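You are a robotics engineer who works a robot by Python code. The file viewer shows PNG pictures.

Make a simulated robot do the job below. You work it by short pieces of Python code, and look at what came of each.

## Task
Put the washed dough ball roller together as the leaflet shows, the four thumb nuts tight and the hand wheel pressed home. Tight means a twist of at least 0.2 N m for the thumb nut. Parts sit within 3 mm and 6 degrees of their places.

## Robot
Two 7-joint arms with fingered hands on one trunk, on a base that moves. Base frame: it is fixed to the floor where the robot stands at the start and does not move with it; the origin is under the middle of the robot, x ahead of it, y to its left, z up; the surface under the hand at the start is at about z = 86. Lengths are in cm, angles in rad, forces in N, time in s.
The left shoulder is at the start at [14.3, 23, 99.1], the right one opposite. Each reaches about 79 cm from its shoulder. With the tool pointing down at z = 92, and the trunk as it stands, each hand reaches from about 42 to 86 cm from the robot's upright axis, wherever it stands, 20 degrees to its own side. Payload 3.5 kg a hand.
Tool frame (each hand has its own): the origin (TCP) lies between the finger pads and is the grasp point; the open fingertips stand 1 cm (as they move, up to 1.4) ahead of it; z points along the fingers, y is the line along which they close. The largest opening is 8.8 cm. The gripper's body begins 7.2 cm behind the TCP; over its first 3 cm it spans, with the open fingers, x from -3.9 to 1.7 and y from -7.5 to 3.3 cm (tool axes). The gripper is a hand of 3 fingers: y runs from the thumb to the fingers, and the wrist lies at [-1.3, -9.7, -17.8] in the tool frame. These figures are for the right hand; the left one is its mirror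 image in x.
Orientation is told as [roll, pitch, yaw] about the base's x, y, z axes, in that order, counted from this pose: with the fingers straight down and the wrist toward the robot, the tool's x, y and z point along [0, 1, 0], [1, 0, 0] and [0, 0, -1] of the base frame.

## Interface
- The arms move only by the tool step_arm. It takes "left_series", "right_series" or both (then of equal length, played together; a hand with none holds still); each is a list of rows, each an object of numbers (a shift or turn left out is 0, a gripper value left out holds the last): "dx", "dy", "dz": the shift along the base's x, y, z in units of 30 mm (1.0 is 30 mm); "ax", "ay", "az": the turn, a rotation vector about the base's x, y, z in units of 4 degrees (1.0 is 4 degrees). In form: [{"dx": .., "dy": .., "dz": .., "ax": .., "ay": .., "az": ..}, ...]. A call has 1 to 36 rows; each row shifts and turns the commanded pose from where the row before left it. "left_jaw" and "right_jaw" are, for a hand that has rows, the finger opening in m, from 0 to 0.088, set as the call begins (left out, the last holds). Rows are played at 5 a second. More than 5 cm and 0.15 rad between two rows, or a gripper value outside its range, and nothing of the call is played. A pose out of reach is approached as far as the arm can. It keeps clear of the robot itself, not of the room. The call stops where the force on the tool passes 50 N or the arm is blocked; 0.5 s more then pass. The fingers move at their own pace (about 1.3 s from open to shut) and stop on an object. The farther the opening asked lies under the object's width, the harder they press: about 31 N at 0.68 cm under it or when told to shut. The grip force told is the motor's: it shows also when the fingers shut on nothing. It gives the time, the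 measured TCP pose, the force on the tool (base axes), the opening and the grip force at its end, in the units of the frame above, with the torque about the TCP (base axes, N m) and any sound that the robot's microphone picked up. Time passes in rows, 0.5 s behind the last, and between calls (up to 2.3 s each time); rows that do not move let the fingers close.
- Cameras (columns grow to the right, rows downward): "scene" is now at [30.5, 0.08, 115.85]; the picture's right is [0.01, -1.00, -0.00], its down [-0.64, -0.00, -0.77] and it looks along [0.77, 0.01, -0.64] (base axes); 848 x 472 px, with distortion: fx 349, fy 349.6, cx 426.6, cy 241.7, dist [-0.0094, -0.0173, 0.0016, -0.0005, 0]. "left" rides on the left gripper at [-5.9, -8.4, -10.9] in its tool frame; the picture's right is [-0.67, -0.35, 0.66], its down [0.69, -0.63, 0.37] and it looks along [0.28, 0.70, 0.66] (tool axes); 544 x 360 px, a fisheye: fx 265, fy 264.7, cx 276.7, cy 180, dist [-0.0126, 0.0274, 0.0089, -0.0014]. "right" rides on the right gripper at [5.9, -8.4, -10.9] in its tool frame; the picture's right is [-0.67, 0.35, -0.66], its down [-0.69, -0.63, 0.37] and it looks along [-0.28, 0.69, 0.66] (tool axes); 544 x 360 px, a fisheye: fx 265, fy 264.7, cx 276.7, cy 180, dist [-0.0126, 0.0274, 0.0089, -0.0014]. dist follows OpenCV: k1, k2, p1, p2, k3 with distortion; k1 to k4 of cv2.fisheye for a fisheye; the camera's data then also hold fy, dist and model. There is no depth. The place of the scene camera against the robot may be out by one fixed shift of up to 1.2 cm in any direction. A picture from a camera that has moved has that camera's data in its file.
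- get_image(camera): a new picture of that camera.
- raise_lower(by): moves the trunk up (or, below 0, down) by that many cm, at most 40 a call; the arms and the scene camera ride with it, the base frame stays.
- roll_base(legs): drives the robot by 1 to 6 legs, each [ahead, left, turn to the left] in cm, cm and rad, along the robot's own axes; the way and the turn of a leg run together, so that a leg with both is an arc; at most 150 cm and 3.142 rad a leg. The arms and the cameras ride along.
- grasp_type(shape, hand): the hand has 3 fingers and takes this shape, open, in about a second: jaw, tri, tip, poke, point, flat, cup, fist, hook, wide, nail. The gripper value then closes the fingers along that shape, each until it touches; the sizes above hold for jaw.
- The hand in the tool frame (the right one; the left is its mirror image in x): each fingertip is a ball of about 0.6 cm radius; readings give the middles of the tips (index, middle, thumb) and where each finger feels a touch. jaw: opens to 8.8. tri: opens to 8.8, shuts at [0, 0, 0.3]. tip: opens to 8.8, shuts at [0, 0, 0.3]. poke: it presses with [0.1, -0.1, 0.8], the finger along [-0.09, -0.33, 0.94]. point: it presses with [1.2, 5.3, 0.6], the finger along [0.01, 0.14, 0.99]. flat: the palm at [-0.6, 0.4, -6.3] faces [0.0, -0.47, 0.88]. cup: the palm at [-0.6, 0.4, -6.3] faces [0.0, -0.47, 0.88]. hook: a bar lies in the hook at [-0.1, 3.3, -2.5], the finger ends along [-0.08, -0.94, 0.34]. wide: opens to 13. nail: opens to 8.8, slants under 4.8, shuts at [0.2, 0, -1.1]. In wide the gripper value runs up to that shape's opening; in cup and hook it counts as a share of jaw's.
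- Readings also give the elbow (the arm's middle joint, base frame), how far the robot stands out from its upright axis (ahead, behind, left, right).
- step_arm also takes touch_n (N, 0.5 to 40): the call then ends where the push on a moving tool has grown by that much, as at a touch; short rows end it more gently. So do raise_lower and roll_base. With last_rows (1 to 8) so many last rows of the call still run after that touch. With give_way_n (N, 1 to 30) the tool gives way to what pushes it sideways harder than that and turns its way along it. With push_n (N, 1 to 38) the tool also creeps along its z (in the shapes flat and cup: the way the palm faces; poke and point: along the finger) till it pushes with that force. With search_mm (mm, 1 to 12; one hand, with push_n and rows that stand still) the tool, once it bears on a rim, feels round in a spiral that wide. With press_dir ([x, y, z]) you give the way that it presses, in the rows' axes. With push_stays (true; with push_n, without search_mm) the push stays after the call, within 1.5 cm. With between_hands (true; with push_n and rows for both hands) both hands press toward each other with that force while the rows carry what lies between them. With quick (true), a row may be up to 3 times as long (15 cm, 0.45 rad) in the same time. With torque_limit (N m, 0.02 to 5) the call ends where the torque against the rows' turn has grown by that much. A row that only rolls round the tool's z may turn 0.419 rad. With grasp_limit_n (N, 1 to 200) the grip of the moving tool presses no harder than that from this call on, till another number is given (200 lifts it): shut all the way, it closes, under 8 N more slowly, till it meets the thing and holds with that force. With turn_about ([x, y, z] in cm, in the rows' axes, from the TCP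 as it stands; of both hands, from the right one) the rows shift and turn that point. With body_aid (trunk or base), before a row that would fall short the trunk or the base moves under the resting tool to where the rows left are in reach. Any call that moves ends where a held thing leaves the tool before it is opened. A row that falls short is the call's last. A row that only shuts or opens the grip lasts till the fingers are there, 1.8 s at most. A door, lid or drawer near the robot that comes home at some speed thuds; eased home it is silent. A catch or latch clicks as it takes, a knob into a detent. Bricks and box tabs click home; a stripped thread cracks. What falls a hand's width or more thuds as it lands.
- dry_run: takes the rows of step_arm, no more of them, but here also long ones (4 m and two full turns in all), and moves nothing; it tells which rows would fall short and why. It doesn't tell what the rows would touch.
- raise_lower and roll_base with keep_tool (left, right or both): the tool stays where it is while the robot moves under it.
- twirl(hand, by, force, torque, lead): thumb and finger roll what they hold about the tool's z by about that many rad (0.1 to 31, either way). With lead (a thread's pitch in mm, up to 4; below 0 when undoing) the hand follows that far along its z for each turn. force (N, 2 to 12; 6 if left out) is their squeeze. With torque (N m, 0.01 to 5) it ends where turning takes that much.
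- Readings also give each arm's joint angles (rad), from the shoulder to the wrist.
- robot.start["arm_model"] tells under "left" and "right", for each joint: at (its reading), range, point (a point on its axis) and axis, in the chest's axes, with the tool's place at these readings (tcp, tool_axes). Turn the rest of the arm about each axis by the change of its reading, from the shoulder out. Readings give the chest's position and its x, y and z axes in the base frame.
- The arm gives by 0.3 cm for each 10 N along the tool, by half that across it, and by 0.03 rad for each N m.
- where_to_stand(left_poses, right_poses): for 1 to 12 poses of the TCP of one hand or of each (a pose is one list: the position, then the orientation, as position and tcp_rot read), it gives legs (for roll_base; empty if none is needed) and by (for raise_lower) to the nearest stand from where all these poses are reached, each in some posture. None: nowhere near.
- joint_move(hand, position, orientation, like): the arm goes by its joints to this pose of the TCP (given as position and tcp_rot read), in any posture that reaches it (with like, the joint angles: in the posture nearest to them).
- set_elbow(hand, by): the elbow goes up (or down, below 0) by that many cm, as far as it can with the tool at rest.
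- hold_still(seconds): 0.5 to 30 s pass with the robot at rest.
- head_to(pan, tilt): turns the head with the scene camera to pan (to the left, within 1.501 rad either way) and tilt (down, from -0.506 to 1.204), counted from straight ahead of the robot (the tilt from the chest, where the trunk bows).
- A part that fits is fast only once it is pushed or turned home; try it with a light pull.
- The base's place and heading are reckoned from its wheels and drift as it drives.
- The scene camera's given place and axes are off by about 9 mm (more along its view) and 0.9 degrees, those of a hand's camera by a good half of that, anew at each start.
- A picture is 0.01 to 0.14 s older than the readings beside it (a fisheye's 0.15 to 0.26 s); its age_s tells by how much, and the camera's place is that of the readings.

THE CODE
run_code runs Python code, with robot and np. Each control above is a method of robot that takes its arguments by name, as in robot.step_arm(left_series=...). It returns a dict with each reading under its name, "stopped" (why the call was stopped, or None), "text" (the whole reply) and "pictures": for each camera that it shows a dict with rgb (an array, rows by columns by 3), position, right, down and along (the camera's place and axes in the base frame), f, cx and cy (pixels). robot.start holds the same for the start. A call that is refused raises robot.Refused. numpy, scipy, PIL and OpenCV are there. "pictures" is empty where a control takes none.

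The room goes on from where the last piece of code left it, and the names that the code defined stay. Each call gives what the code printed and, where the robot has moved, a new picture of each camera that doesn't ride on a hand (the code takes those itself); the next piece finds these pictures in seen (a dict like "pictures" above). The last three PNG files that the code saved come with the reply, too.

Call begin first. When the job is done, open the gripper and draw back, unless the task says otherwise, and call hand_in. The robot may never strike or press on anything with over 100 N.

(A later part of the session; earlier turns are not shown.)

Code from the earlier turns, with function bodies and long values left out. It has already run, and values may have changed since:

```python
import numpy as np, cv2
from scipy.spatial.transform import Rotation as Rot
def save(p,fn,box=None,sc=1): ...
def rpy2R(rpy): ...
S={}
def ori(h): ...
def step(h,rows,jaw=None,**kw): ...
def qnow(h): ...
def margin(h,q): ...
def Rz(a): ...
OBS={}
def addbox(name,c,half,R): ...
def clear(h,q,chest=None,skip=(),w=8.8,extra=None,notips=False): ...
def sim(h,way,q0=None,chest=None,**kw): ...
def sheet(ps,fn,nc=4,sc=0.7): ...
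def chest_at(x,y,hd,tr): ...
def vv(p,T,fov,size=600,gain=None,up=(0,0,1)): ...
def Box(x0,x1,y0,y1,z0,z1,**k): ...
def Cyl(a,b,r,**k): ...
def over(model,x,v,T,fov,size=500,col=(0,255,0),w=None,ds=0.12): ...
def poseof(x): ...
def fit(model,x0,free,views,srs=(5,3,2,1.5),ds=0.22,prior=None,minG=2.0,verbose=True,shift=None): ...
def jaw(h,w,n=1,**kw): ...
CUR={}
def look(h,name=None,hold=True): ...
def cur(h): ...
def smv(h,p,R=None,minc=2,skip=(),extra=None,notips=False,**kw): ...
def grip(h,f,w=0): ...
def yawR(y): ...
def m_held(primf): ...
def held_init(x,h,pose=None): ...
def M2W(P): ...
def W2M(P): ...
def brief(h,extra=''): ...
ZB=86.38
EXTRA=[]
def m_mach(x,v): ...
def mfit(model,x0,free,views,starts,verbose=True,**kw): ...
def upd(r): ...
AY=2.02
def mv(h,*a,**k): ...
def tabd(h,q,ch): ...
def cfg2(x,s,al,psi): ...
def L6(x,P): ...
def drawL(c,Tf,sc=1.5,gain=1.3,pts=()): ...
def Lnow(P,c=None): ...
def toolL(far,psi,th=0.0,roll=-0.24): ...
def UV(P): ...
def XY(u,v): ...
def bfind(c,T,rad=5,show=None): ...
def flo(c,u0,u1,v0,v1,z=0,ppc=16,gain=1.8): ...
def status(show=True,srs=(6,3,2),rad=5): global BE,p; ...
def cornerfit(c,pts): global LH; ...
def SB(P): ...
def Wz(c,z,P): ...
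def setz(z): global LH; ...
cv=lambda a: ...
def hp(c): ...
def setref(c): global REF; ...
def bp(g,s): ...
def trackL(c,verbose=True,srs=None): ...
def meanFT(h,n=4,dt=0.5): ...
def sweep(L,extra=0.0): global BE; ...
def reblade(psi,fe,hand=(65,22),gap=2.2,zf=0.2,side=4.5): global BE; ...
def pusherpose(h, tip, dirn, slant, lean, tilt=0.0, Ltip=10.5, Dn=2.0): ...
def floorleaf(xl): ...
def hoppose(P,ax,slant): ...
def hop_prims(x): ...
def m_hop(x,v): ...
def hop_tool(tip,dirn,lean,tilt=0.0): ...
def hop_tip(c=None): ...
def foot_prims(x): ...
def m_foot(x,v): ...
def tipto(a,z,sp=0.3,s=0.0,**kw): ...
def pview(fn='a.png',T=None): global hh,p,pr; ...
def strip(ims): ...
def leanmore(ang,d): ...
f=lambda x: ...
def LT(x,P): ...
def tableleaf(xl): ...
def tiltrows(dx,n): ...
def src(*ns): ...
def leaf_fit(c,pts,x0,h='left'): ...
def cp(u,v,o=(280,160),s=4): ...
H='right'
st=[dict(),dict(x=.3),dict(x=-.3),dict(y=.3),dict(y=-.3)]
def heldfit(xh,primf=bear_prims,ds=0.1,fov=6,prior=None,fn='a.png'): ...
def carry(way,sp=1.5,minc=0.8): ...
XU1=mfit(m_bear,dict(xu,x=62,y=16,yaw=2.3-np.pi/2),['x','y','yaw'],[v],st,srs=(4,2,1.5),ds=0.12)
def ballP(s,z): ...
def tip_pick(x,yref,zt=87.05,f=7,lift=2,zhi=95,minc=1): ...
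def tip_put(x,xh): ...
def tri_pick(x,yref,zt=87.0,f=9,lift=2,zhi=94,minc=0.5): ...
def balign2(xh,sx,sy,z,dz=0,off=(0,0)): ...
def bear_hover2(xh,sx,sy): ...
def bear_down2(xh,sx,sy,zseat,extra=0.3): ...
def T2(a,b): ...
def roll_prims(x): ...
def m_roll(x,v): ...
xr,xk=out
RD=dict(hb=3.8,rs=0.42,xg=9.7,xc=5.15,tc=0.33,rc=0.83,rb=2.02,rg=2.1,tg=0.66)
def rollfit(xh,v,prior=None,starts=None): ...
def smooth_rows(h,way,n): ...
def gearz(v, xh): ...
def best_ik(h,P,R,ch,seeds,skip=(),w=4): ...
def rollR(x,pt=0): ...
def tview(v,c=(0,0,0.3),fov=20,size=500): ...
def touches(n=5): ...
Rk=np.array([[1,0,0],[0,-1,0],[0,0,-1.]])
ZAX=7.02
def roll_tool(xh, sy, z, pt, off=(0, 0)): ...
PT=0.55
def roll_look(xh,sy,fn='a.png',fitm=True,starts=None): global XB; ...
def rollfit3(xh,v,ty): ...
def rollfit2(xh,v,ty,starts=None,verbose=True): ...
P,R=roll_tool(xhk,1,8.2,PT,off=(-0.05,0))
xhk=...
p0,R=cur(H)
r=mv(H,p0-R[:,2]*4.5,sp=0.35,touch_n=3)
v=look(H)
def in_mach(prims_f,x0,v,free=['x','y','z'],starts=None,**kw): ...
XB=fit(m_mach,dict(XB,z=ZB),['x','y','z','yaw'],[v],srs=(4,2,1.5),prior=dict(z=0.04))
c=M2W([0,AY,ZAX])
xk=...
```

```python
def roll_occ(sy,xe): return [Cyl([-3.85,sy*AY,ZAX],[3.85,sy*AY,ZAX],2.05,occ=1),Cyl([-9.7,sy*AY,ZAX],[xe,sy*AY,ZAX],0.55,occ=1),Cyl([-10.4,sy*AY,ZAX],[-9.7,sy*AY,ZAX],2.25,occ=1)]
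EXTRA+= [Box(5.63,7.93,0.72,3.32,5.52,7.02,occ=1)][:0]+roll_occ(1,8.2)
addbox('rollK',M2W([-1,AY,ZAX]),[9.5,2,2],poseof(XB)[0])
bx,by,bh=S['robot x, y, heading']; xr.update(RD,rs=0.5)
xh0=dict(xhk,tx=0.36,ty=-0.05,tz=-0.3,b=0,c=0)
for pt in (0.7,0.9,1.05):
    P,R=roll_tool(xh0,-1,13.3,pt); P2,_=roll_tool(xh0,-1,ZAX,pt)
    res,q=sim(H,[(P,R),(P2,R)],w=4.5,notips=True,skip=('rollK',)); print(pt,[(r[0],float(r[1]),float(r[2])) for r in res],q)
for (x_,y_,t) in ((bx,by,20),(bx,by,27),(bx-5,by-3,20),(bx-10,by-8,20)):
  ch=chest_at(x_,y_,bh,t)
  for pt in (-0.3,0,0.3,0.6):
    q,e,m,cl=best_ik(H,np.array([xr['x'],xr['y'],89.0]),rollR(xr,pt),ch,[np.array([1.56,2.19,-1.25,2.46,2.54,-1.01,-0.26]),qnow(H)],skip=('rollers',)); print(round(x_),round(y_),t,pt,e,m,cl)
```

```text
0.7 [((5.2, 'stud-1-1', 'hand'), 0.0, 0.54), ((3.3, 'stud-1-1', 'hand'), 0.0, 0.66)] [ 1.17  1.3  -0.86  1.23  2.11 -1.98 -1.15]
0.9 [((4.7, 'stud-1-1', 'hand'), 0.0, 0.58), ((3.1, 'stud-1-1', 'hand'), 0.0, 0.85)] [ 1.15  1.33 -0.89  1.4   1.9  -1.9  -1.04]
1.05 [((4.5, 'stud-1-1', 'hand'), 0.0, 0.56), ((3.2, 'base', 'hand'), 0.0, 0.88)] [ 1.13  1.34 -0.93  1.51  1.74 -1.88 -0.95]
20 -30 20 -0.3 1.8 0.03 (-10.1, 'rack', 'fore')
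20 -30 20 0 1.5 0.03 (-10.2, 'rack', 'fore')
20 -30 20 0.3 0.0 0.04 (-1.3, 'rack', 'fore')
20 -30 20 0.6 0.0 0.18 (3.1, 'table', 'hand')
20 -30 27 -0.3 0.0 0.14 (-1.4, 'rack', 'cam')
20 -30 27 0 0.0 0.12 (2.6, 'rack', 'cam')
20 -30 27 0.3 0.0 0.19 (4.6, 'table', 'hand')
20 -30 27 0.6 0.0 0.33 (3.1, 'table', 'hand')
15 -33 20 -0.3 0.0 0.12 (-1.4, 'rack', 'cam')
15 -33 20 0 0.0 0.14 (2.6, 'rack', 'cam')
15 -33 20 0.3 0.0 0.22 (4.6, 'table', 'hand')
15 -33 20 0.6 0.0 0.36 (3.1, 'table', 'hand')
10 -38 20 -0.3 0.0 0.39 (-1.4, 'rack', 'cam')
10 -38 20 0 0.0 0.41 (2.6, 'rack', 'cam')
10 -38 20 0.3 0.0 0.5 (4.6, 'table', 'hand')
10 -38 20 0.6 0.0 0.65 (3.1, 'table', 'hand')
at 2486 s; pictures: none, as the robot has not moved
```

```python
smv(H,[84,-19,102],rpy2R([0,0.5,2.7]),sp=2.5,quiet=True)
upd(robot.raise_lower(by=7,keep_tool='right')); CUR.clear()
smv(H,[64,-13,100],rpy2R([0,0.4,2.2]),sp=2.5,quiet=True)
R=rollR(xr,0.35); c=np.array([xr['x'],xr['y'],xr['z']])
smv(H,c-R[:,2]*6,R,sp=1.5,minc=1.5,skip=('rollers',))
v=look(H); xr=mfit(m_roll,xr,['x','y','z','yaw'],[v],st,srs=(5,3,1.5),ds=0.15,prior=dict(z=0.1)); save(over(m_roll,xr,v,c,26,800),'a.png'); print(margin(H,qnow(H)),clear(H,qnow(H),skip=('rollers',)))
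```

```text
r p [51.09, -13.0, 94.81] r [-0.005, 0.353, 1.963] F [-0.4, 0.0, 1.0] T [0.02, 0.03, 0.02] w 4.69 g 0.0 
{'x': 51.815, 'y': -14.992, 'z': 89.272, 'yaw': -2.743} med 0.39 n 479 in 0.68
[1.75 1.47 1.38 0.18 1.16 1.36 2.12] (6.6, 'table', 'tip')
at 2495 s; pictures: scene, a.png
```

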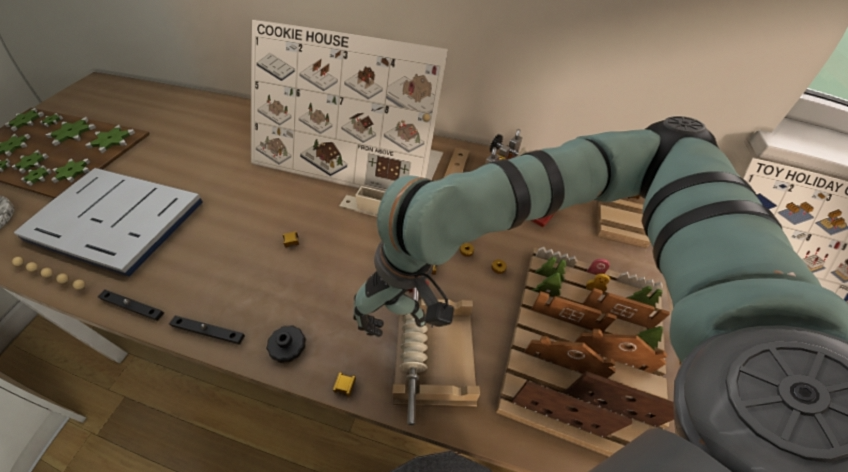

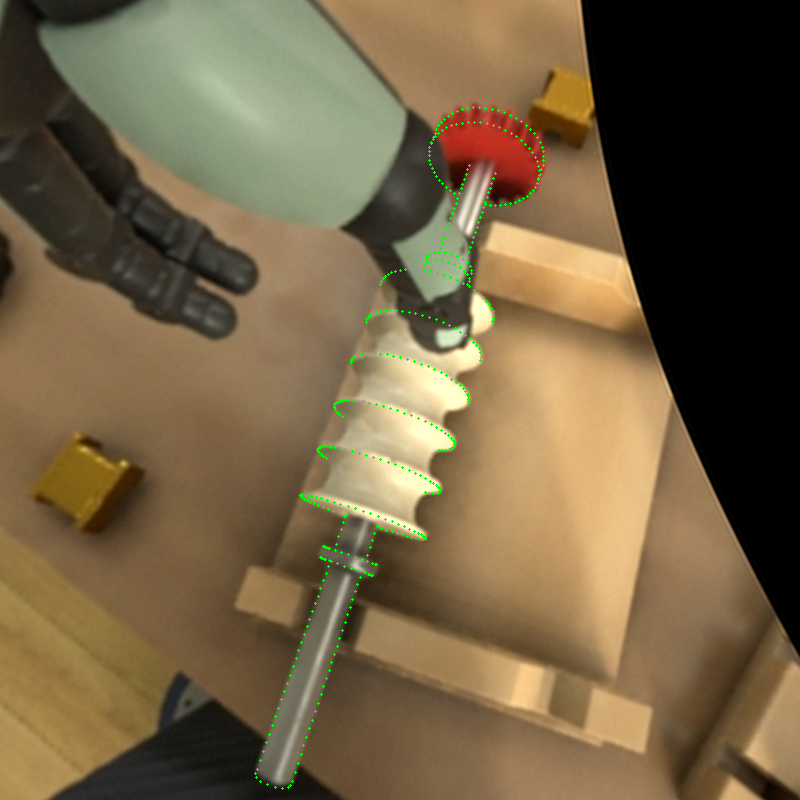

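```python
jaw(H,5.2,n=3)
R=rollR(xr,0.35); c=np.array([xr['x'],xr['y'],89.34]); P=c-R@[0.33,-0.08,-0.22]
mv(H,P-R[:,2]*3.5,R,sp=0.6,quiet=True); r=mv(H,P,R,sp=0.25,touch_n=2.5)
if not r['stopped']:
    F0,T0=meanFT(H,8)
    xhr=held_init(dict(xr,z=89.34),H); xhr['R0']=Rk.copy(); grip(H,16); print(S.get('right_touch'),S['right_mean force'])
    mv(H,d=[0,0,0.7],sp=0.1,quiet=True); F1,T1=meanFT(H,8); print(F1-F0,((T1-T0)@ori(H)).round(3))
    tt=touches(2); print(tt); v=look(H); xhr=rollfit2(xhr,v,(tt[:2,1].mean()+tt[2,1])/2); save(over(m_held(roll_prims),xhr,v,v['tcp'],26,800),'a.png')
```

```text
r p [52.13, -14.81, 89.2] r [-0.005, 0.353, 1.962] F [0.7, 0.0, -0.4] T [-0.03, 0.01, -0.01] w 5.1 g 0.1 
 r p [52.18, -15.06, 89.09] r [-0.004, 0.353, 1.963] F [0.3, -0.5, 0.5] T [0.0, 0.03, 0.06] w 3.08 g 15.9 
   tips [[0.67, 2.07, 0.38], [-0.88, 2.0, 0.38], [0.02, -2.36, 0.26]]
[[0.72, 1.72, 0.24], [-0.82, 1.72, 0.11], [0.03, -2.02, 0.2]] [-0.37, -0.03, 0.03]
[ 0.1  -0.08 -2.56] [-0.    0.02 -0.02]
[[ 0.69  1.67  0.21]
 [-0.74  1.83  0.18]
 [ 0.02 -2.02  0.1 ]]
{'tx': 0.194, 'ty': -0.166, 'tz': -0.214, 'b': 0.025, 'c': -0.01} med 0.39 n 371 in 0.67
at 2514 s; pictures: scene, a.png
```

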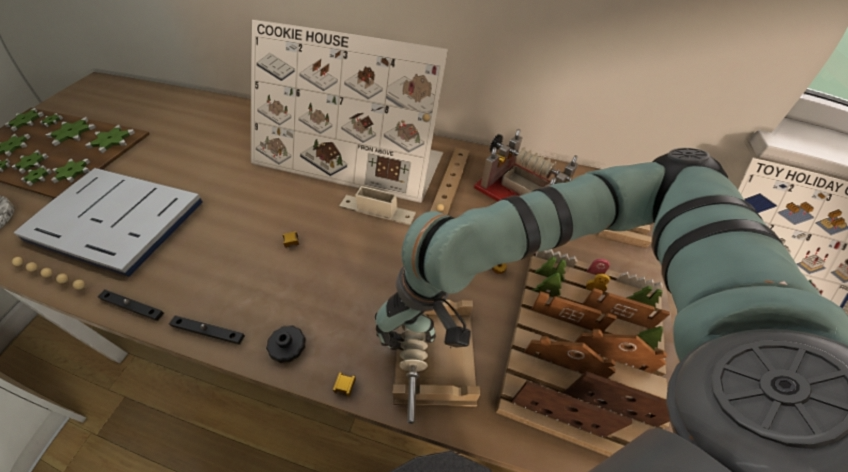

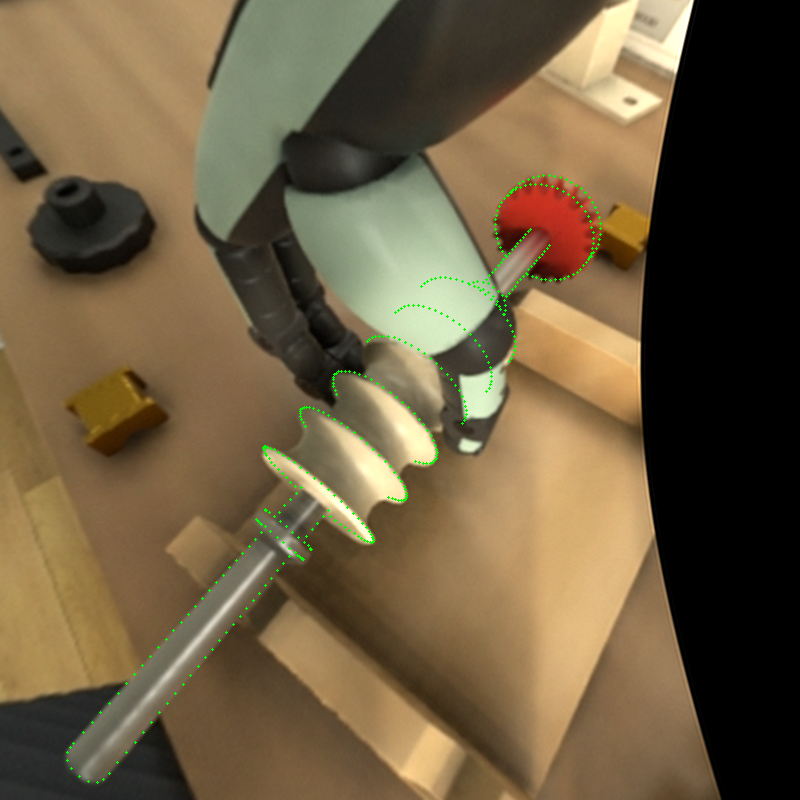

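```python
r=mv(H,d=[0,0,-1.0],sp=0.1,touch_n=2.8); jaw(H,5.0,n=4); CUR.pop(H,None); p0,R=cur(H)
v=look(H); xr=mfit(m_roll,xr,['x','y','z','yaw'],[v],st,srs=(4,2.5,1.5),ds=0.15,prior=dict(z=0.05))
c=np.array([xr['x'],xr['y'],89.34]); print((c-v['tcp'])@v['Rt'])
mv(H,c-R@[0.65,-0.1,-0.25],R,sp=0.15,quiet=True)
xhr=held_init(dict(xr,z=89.34),H); xhr['R0']=Rk.copy(); grip(H,16)
mv(H,d=[0,0,0.7],sp=0.1,quiet=True); F1,T1=meanFT(H,6); print(F1-F0,((T1-T0)@ori(H)).round(3))
tt=touches(2); print(tt); v=look(H); xhr=rollfit2(xhr,v,(tt[:2,1].mean()+tt[2,1])/2); save(over(m_held(roll_prims),xhr,v,v['tcp'],26,600),'a.png')
```

```text
r p [52.2, -14.99, 88.94] r [-0.004, 0.354, 1.963] F [1.0, 2.2, -1.1] T [-0.01, -0.01, 0.01] w 3.11 g 16.3 STOP: stopped in row 10 (right hand): the force on the tool changed by as much as was asked
{'x': 52.103, 'y': -14.948, 'z': 89.282, 'yaw': -2.743} med 0.34 n 346 in 0.71
[-0.04 -0.24 -0.35]
 r p [52.8, -14.51, 89.11] r [-0.001, 0.345, 1.961] F [-0.1, 0.5, -0.3] T [0.01, -0.01, -0.04] w 3.14 g 15.8 
   tips [[0.69, 2.12, 0.19], [-0.76, 2.13, 0.36], [-0.1, -2.31, 0.15]]
[-0.12  0.02 -2.7 ] [ 0.01  0.01 -0.01]
[[ 0.73  1.87  0.21]
 [-0.71  1.86  0.23]
 [ 0.04 -1.92  0.1 ]]
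{'tx': 0.636, 'ty': -0.063, 'tz': -0.106, 'b': -0.009, 'c': -0.014} med 0.40 n 315 in 0.67
at 2530 s; pictures: scene, a.png
```

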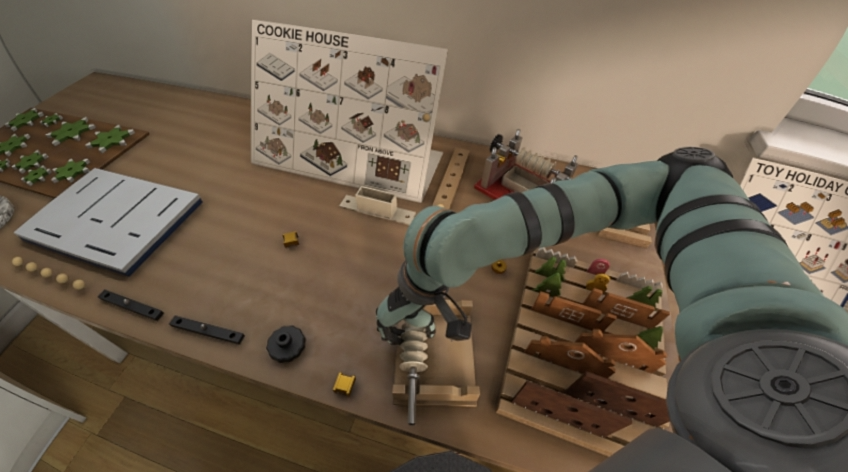

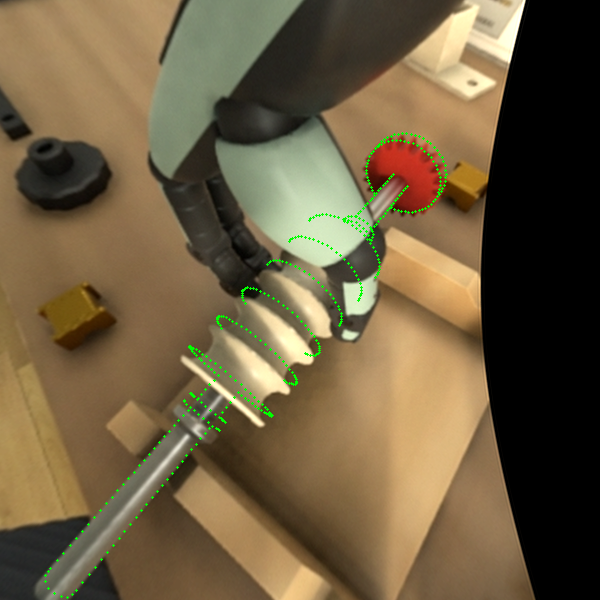

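```python
def rollfit2(xh,v,ty,starts=None,verbose=True):
    x=dict(xh,ty=ty,a=0.,c=0.)
    sts=[dict(tz=b,b=c_,tx=a) for a in (-.25,0,.25) for b in (-.35,-.1,.15) for c_ in (-.025,.025)]
    return mfit(m_held(roll_prims),x,['tx','ty','tz','b','c'],[v],sts,srs=(4,2.5,1.5),ds=0.15,prior=dict(tx=.2,ty=.04,tz=.3,b=.06,c=.03),verbose=verbose)
xhr=rollfit2(dict(xhr,tx=0.9),v,-0.03); w1=over(m_held(roll_prims),xhr,v,v['tcp'],26,600)
mv(H,d=[0,0,1.3],sp=0.25,quiet=True)
rows,Pe,Re=smooth_rows(H,[(cur(H)[0]+[0.5,0.3,3.5],cur(H)[1]),(np.array([68,-10,96.]),rpy2R([0,0.5,2.3]))],26)
t=robot.dry_run(right_series=rows)['text'].split('\n')[0]; print(t); assert t.startswith('every')
r=step(H,rows); brief(H); CUR.pop(H,None)
tt=touches(2); print(tt); v=look(H); xhr=rollfit2(xhr,v,(tt[:2,1].mean()+tt[2,1])/2); sheet([w1,over(m_held(roll_prims),xhr,v,v['tcp'],26,600)],'a.png',2,1)
```

```text
{'tx': 0.974, 'ty': -0.043, 'tz': -0.05, 'b': -0.036, 'c': 0.01} med 0.36 n 375 in 0.74
every row is in reach
 r p [68.01, -10.06, 96.05] r [0.005, 0.5, 2.303] F [-0.1, -0.1, -2.5] T [-0.04, -0.02, -0.02] w 3.03 g 15.8 
[[ 0.83  1.92  0.28]
 [-0.87  1.88  0.19]
 [-0.04 -1.85  0.12]]
{'tx': 0.883, 'ty': -0.003, 'tz': -0.028, 'b': -0.047, 'c': 0.009} med 0.35 n 369 in 0.72
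at 2539 s; pictures: scene, a.png
```

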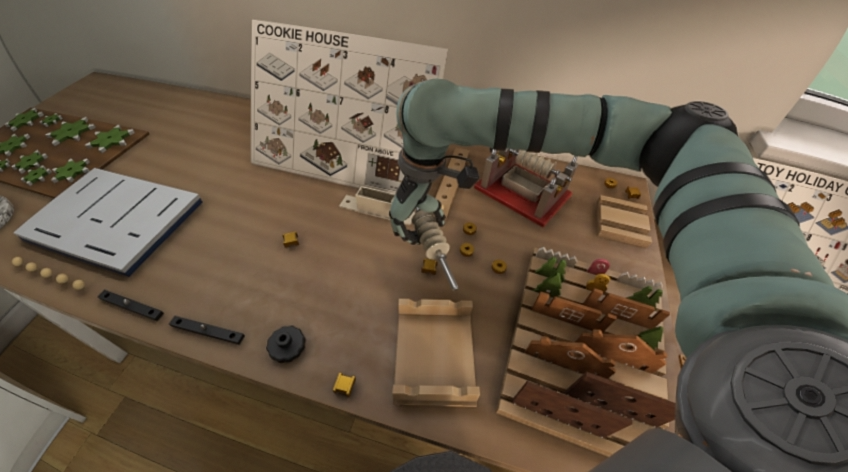

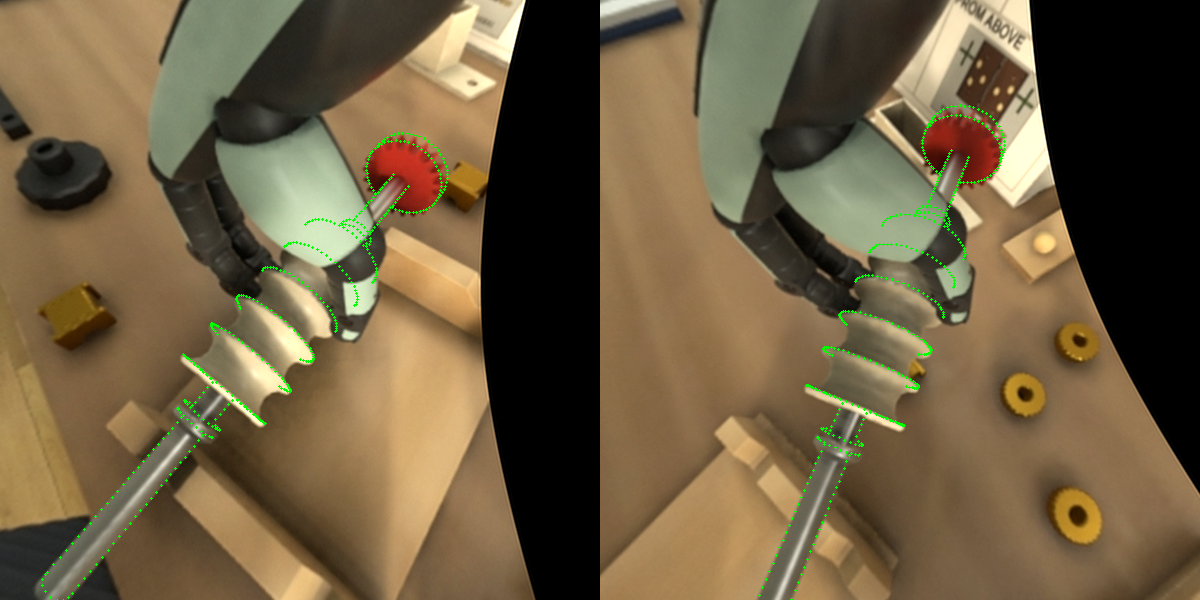

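```python
PT=0.9
P,R=roll_tool(xhr,-1,13.3,PT); P2,_=roll_tool(xhr,-1,ZAX,PT)
way=[(np.array([83,-17,99.5]),Rot.from_rotvec(Rot.from_matrix(R@cur(H)[1].T).as_rotvec()*0.85).as_matrix()@cur(H)[1]),(P,R)]
res,q=sim(H,way+[(P2,R)],w=4.5,notips=True,skip=('rollK',)); print([(r[0],float(r[1]),float(r[2])) for r in res])
rows,Pe,Re=smooth_rows(H,way,32)
t=robot.dry_run(right_series=rows)['text'].split('\n')[0]; print(t); assert t.startswith('every') and max(r[1] for r in res)<0.3
r=step(H,rows); brief(H); CUR.pop(H,None)
xhr,v=roll_look(xhr,-1,starts=st)
```

```text
[((5.0, 'rollers', 'hand'), 0.0, 0.75), ((4.3, 'stud-1-1', 'hand'), 0.0, 0.86), ((2.5, 'stud-1-1', 'hand'), 0.0, 1.01)]
every row is in reach
 r p [94.26, -20.72, 99.55] r [0.058, 0.906, 2.859] F [1.2, 0.3, -2.8] T [0.01, -0.01, 0.03] w 3.11 g 16.6 
{'tx': 0.949, 'ty': 0.01, 'tz': -0.176, 'b': -0.033, 'c': 0.014} med 0.39 n 401 in 0.70
{'x': 95.842, 'y': -21.951, 'z': 86.352, 'yaw': -1.872} med 0.30 n 487 in 0.72
axis in machine [-6.64 -2.07 13.22] [ 0.14 -2.13 13.26] [ 6.92 -2.19 13.29] F [-0.25, -0.17, -2.65] [[0.69, 1.89, 0.22], [-0.72, 1.9, 0.18], [0.0, -1.89, 0.1]]
at 2548 s; pictures: scene, a.png
```

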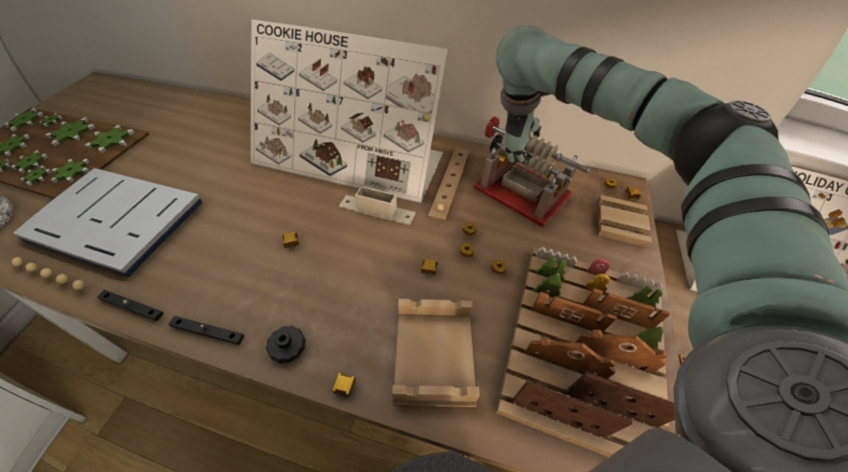

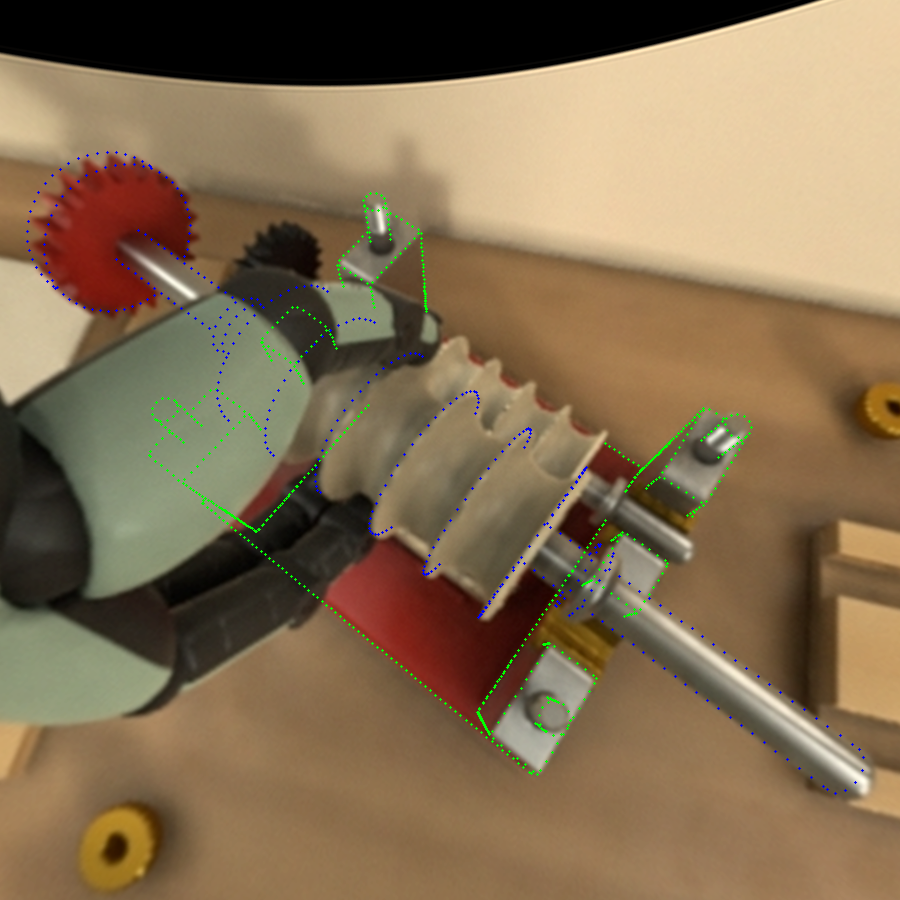

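```python
P,R=roll_tool(xhr,-1,12.6,PT,off=(-0.05,-0.12)); mv(H,P,R,sp=0.4,quiet=True)
P,R=roll_tool(xhr,-1,9.2,PT,off=(-0.05,-0.12)); r=mv(H,P,R,sp=0.35,touch_n=2.5)
xhr,v=roll_look(xhr,-1)
c=look('scene'); save(vv(c,M2W([-5,0,7]),26,700),'b.png')
```

```text
r p [94.24, -20.53, 95.54] r [0.054, 0.9, 2.865] F [-0.2, 0.4, -2.5] T [0.01, -0.05, -0.01] w 3.11 g 16.3 
{'tx': 0.975, 'ty': -0.0, 'tz': -0.182, 'b': -0.018, 'c': 0.027} med 0.36 n 401 in 0.73
{'x': 95.795, 'y': -22.004, 'z': 86.359, 'yaw': -1.87} med 0.34 n 505 in 0.71
axis in machine [-6.84 -2.    9.24] [-0.06 -2.13  9.25] [ 6.71 -2.27  9.25] F [-0.01, -0.09, -2.46] [[0.66, 1.92, 0.18], [-0.8, 1.88, 0.2], [-0.02, -1.92, 0.1]]
at 2553 s; pictures: scene, a.png, b.png
```

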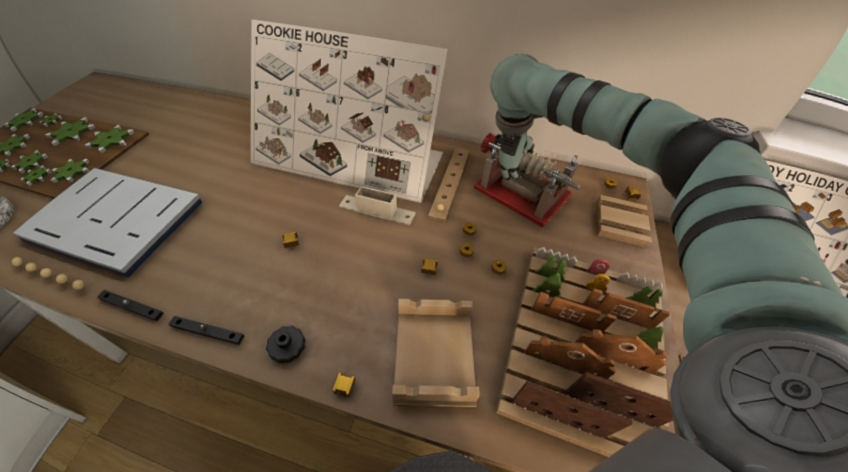

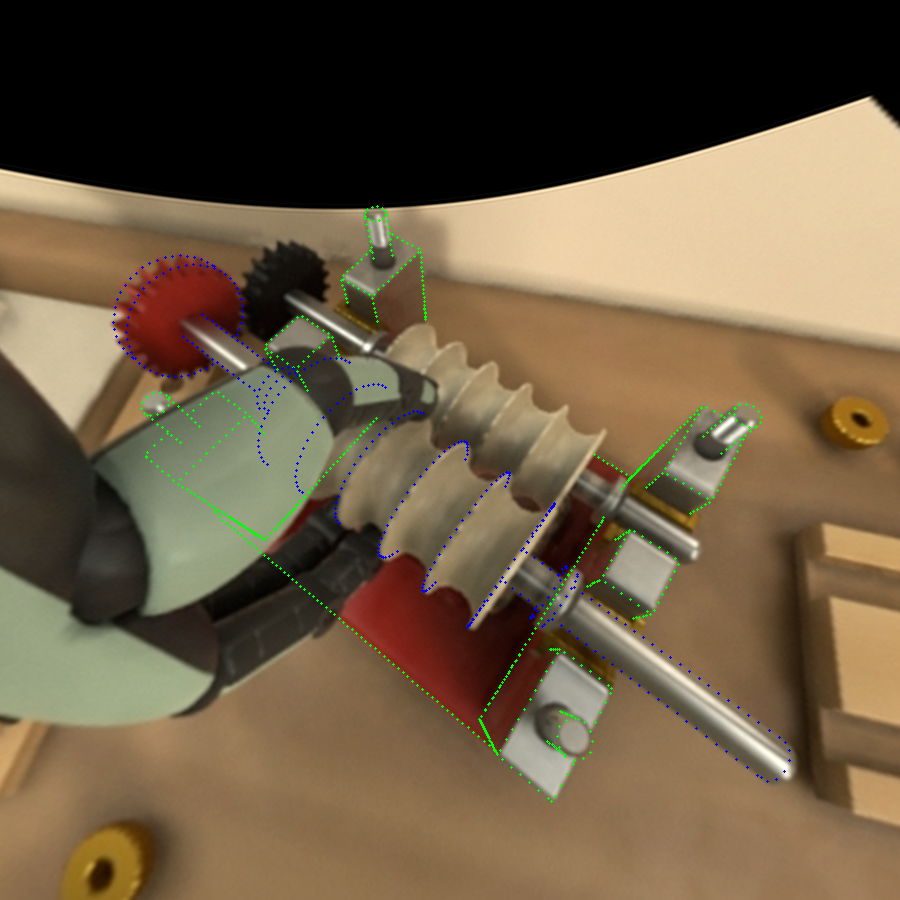

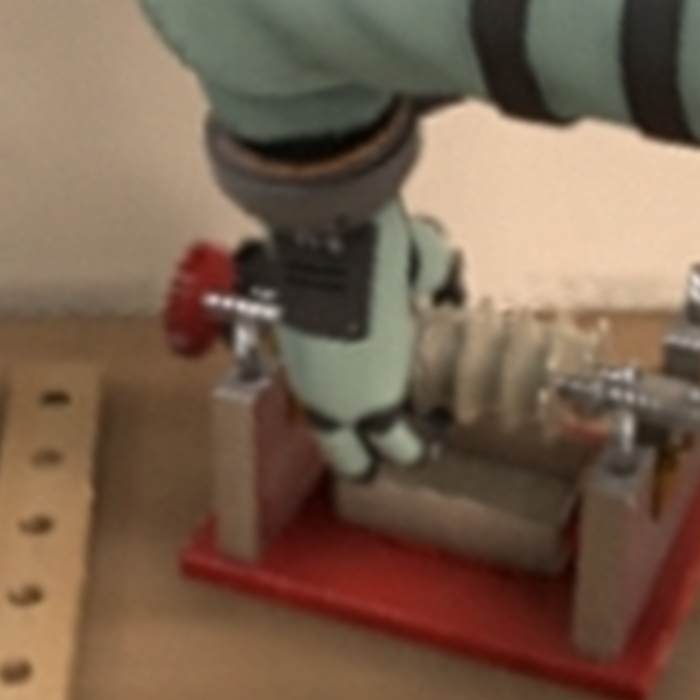

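```python
P,R=roll_tool(dict(xhr,b=-0.025,c=0.02),-1,8.0,PT,off=(-0.06,-0.08)); r=mv(H,P,R,sp=0.1,touch_n=2.2)
xhr,v=roll_look(xhr,-1,fn='b.png')
if not r['stopped']:
    r=mv(H,d=poseof(XB)[0]@[0,0.06,-1.3],sp=0.08,touch_n=3.0)
    xhr,v=roll_look(xhr,-1)
    save(vv(v,M2W([-10,0,7]),11,600),'c.png')
```

```text
r p [94.44, -20.72, 94.31] r [0.047, 0.893, 2.867] F [-0.2, -0.6, -1.7] T [-0.01, 0.02, -0.01] w 3.1 g 15.4 
{'tx': 0.866, 'ty': -0.055, 'tz': -0.238, 'b': -0.043, 'c': 0.014} med 0.37 n 363 in 0.71
{'x': 95.918, 'y': -22.009, 'z': 86.372, 'yaw': -1.87} med 0.38 n 512 in 0.65
axis in machine [-6.89 -2.26  8.07] [-0.11 -2.17  8.01] [ 6.67 -2.09  7.95] F [0.31, 0.06, -2.94] [[0.72, 1.81, 0.23], [-0.74, 1.72, 0.16], [-0.12, -1.94, 0.12]]
 r p [94.41, -20.54, 93.32] r [0.047, 0.894, 2.872] F [1.2, 0.0, -1.6] T [0.03, -0.03, 0.05] w 3.1 g 16.3 STOP: stopped in row 14 (right hand): the force on the tool changed by as much as was asked
{'tx': 0.975, 'ty': -0.028, 'tz': -0.544, 'b': -0.046, 'c': 0.007} med 0.44 n 352 in 0.62
{'x': 95.845, 'y': -21.981, 'z': 86.384, 'yaw': -1.87} med 0.35 n 485 in 0.72
axis in machine [-6.85 -2.61  7.33] [-0.08 -2.44  7.29] [ 6.7  -2.26  7.26] F [0.3, -0.33, -1.86] [[0.68, 1.81, 0.2], [-0.74, 1.75, 0.21], [0.04, -1.9, 0.05]]
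at 2563 s; pictures: scene, b.png, a.png, c.png
```

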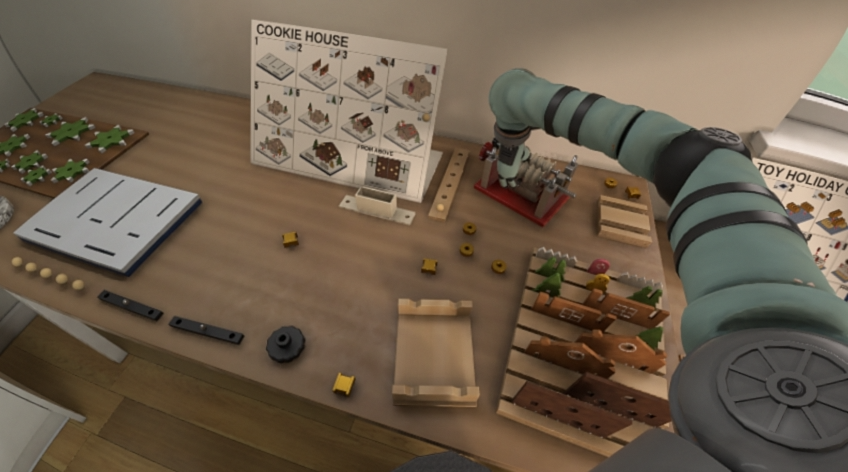

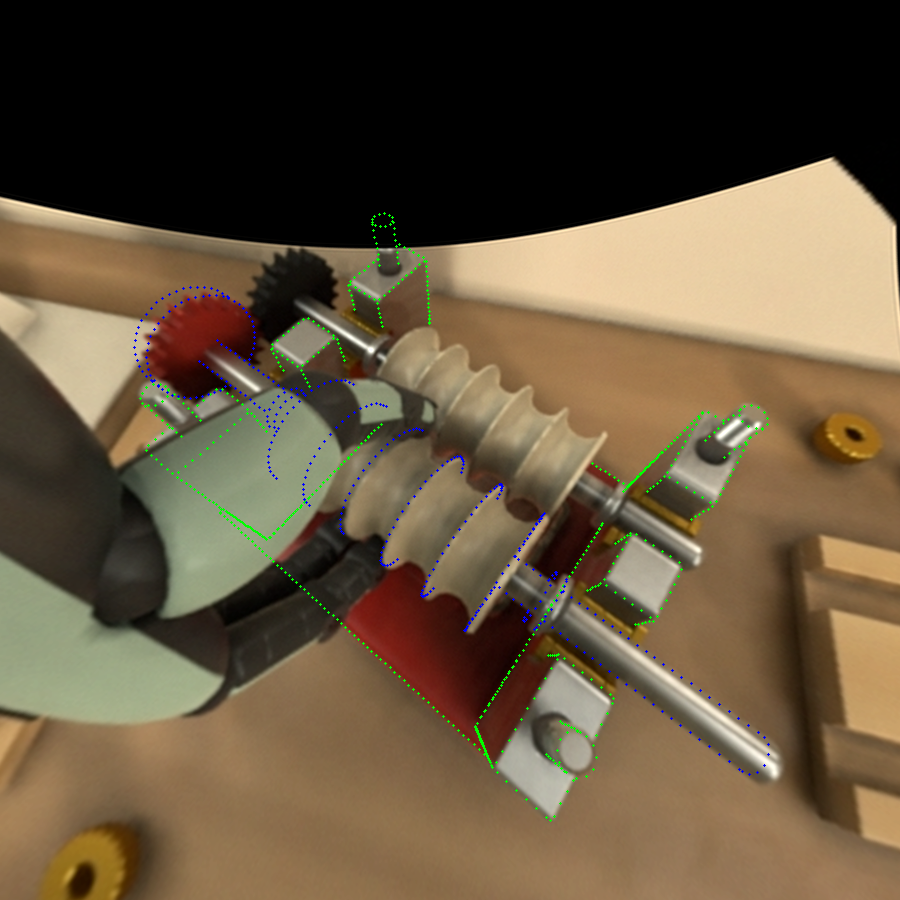

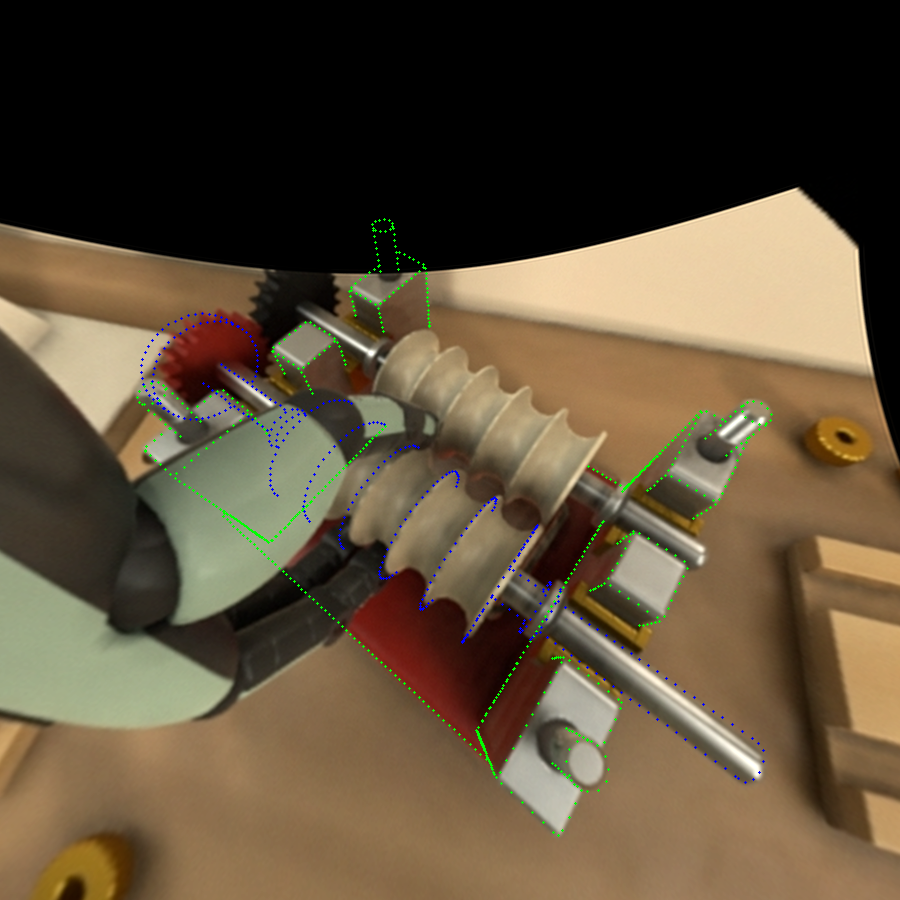

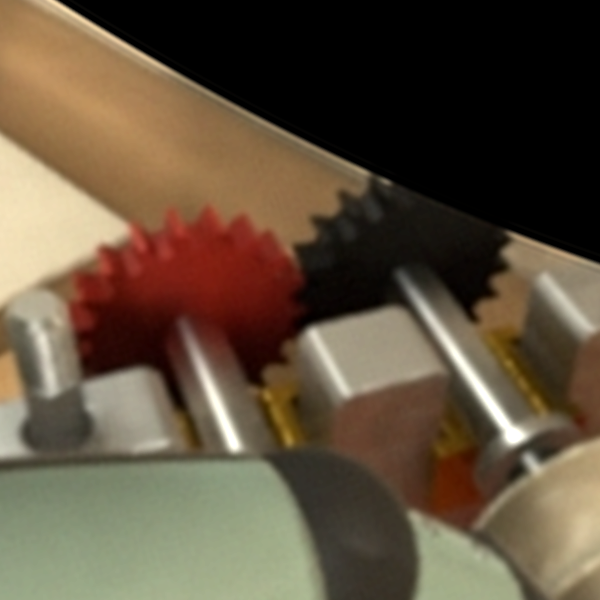

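```python
jaw(H,4.7,n=4); print(S.get('right_touch'),S['right_mean force']); CUR.pop(H,None); p0,R=cur(H)
r=mv(H,p0-R[:,2]*4.5,sp=0.3,touch_n=2.5)
assert not r['stopped']
mv(H,d=[0,0,4],sp=1,quiet=True)
VM=[]
for P,rpy in ((M2W([-4,-4,15]),[0,0.8,2.84]),(M2W([-10,-4,14]),[0,0.8,2.84])):
    smv(H,P,rpy2R(rpy),minc=2,sp=1.5,quiet=True); VM.append(look(H))
v=VM[0]; XB=fit(m_mach,dict(XB,z=ZB),['x','y','z','yaw'],[v],srs=(4,2,1.5),prior=dict(z=0.04))
c=M2W([0,-AY,ZAX]); xr=in_mach(roll_prims,dict(xr,x=c[0],y=c[1],z=c[2],yaw=XB['yaw']),VM,['x','y','z','yaw'],st,srs=(4,2,1.5),ds=0.15,prior=dict(z=0.2))
c=M2W([0,AY,ZAX]); xk=in_mach(roll_prims,dict(xk,x=c[0],y=c[1],z=c[2],yaw=XB['yaw']),VM,['x','y','z','yaw'],st,srs=(4,2,1.5),ds=0.15,prior=dict(z=0.2))
sheet([vv(VM[0],M2W([0,0,7]),28,750),vv(VM[1],M2W([-8,0,7]),14,750)],'a.png',2,1)
```

```text
None [-0.01, -0.36, -0.62]
 r p [91.03, -19.32, 96.29] r [0.044, 0.893, 2.872] F [0.2, 0.5, 0.4] T [0.01, 0.02, -0.02] w 4.7 g 0.0 
Traceback (most recent call last):
  File "code308", line 8, in <module>
    smv(H,P,rpy2R(rpy),minc=2,sp=1.5,quiet=True); VM.append(look(H))
    ~~~^^^^^^^^^^^^^^^^^^^^^^^^^^^^^^^^^^^^^^^^^
  File "code42", line 27, in smv
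    if not o: raise RuntimeError('not moved: %s %s'%(res,t))
              ^^^^^^^^^^^^^^^^^^^^^^^^^^^^^^^^^^^^^^^^^^^^^^
RuntimeError: not moved: ((1.0, 'stud-1-1', 'tip'), np.float64(0.0), np.float64(0.58)) every row is in reach
at 2571 s; pictures: scene
```

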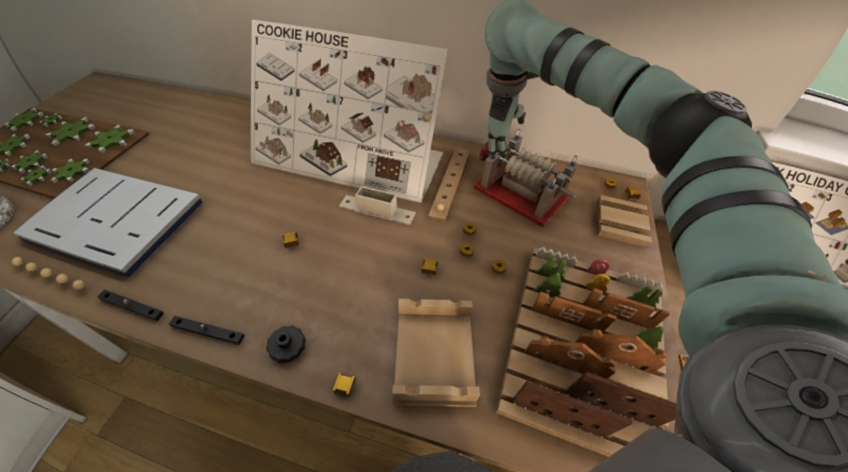

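```python
smv(H,M2W([-8,-5,17]),rpy2R([0,0.8,2.84]),minc=1.5,sp=1.5,quiet=True); VM.append(look(H))
v=VM[0]; XB=fit(m_mach,dict(XB,z=ZB),['x','y','z','yaw'],[v],srs=(4,2,1.5),prior=dict(z=0.04))
c=M2W([0,-AY,ZAX]); xr=in_mach(roll_prims,dict(xr,x=c[0],y=c[1],z=c[2],yaw=XB['yaw']),VM,['x','y','z','yaw'],st,srs=(4,2,1.5),ds=0.15,prior=dict(z=0.2))
c=M2W([0,AY,ZAX]); xk=in_mach(roll_prims,dict(xk,x=c[0],y=c[1],z=c[2],yaw=XB['yaw']),VM,['x','y','z','yaw'],st,srs=(4,2,1.5),ds=0.15,prior=dict(z=0.2))
sheet([vv(VM[0],M2W([0,0,7]),28,750),vv(VM[1],M2W([-3,0,7]),24,750)],'a.png',2,1)
```

```text
{'x': 95.88, 'y': -22.006, 'z': 86.383, 'yaw': -1.87} med 0.29 n 734 in 0.75 
in machine [-0.03 -2.12  6.79] yaw -0.007 in 0.66 n 1089
in machine [0.06 1.88 7.18] yaw -0.003 in 0.76 n 1068
at 2573 s; pictures: scene, a.png
```

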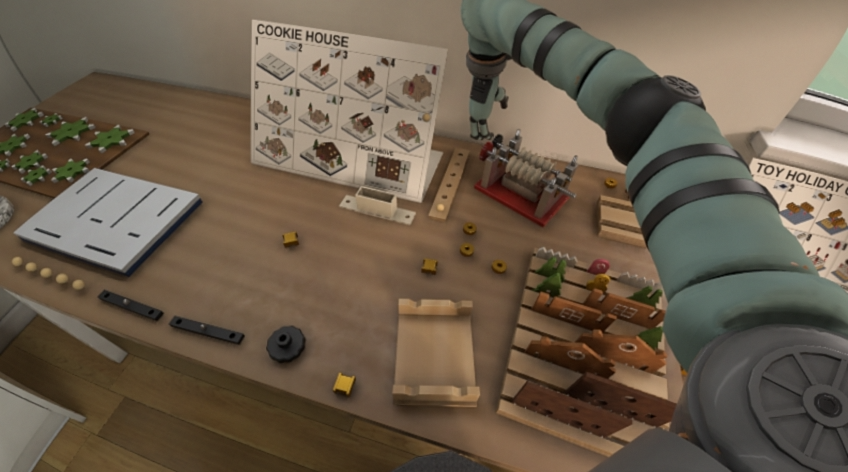

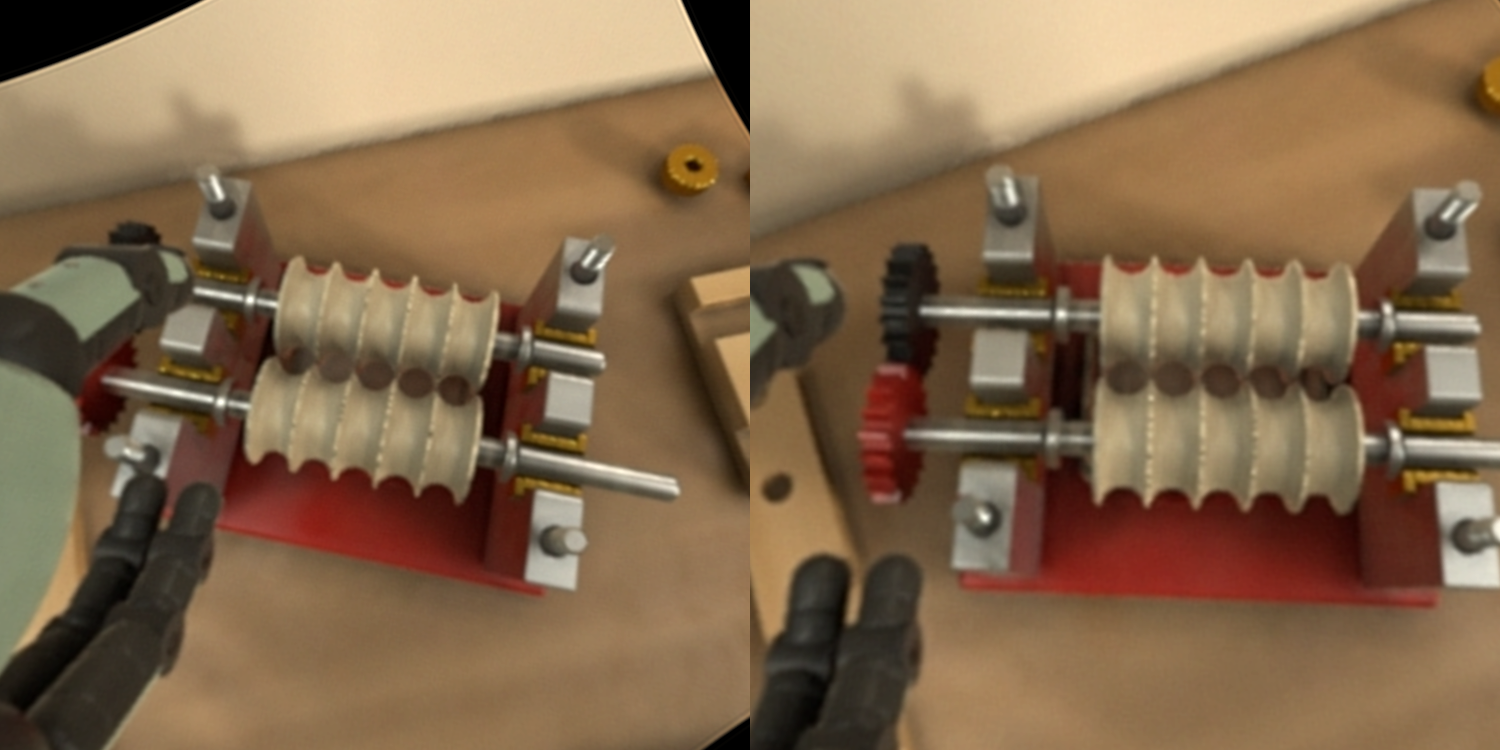

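```python
EXTRA+=roll_occ(-1,11.15); addbox('rollR',M2W([0.4,-AY,ZAX]),[10.8,2,2],poseof(XB)[0])
OBS['rollers']=(np.array([52.8,-18.2,87.8]),np.array([7.3,7.0,1.9]),Rz(0.39))
smv(H,[74,-12,103],rpy2R([0,0.4,2.2]),sp=2.5,quiet=True)
upd(robot.raise_lower(by=-7,keep_tool='right')); CUR.clear()
smv(H,[64,6,98],yawR(1.2),sp=2.5,quiet=True)
print(XU1['x'],XU1['y'],XU1['yaw'])
xh=tri_pick(XU1,0.8,zt=87.24,f=9)
```

```text
61.932552019399886 15.94555203103096 0.7294254792107286
{'x': 61.959, 'y': 15.79, 'yaw': 0.733} med 0.28 n 151 in 0.85
 r p [62.06, 15.8, 87.33] r [0.002, -0.007, 0.735] F [1.0, 0.3, 0.4] T [0.0, -0.03, -0.01] w 3.37 g 0.1 
 r p [62.05, 15.81, 87.35] r [0.003, -0.007, 0.735] F [-0.5, 0.5, -0.9] T [-0.01, -0.01, 0.0] w 1.87 g 9.6 
   tips [[0.73, 1.47, 0.41], [-0.74, 1.47, 0.29], [0.09, -1.55, 0.23]]
[[0.75, 1.22, 0.42], [-0.66, 1.07, 0.28], [0.16, -1.14, 0.26]]
{'tx': 0.003, 'ty': -0.109, 'tz': 1.304, 'a': 0.007, 'b': -0.013, 'c': 0.014} med 0.19 n 103 in 0.86
[0.02, 0.07, -0.27] 8.5 1.8 [[0.73, 1.47, 0.41], [-0.74, 1.47, 0.29], [-0.04, -1.6, 0.26]] [[0.76, 1.14, 0.41], [-0.63, 1.14, 0.29], [0.03, -1.24, 0.31]]
at 2593 s; pictures: scene, a.png
```

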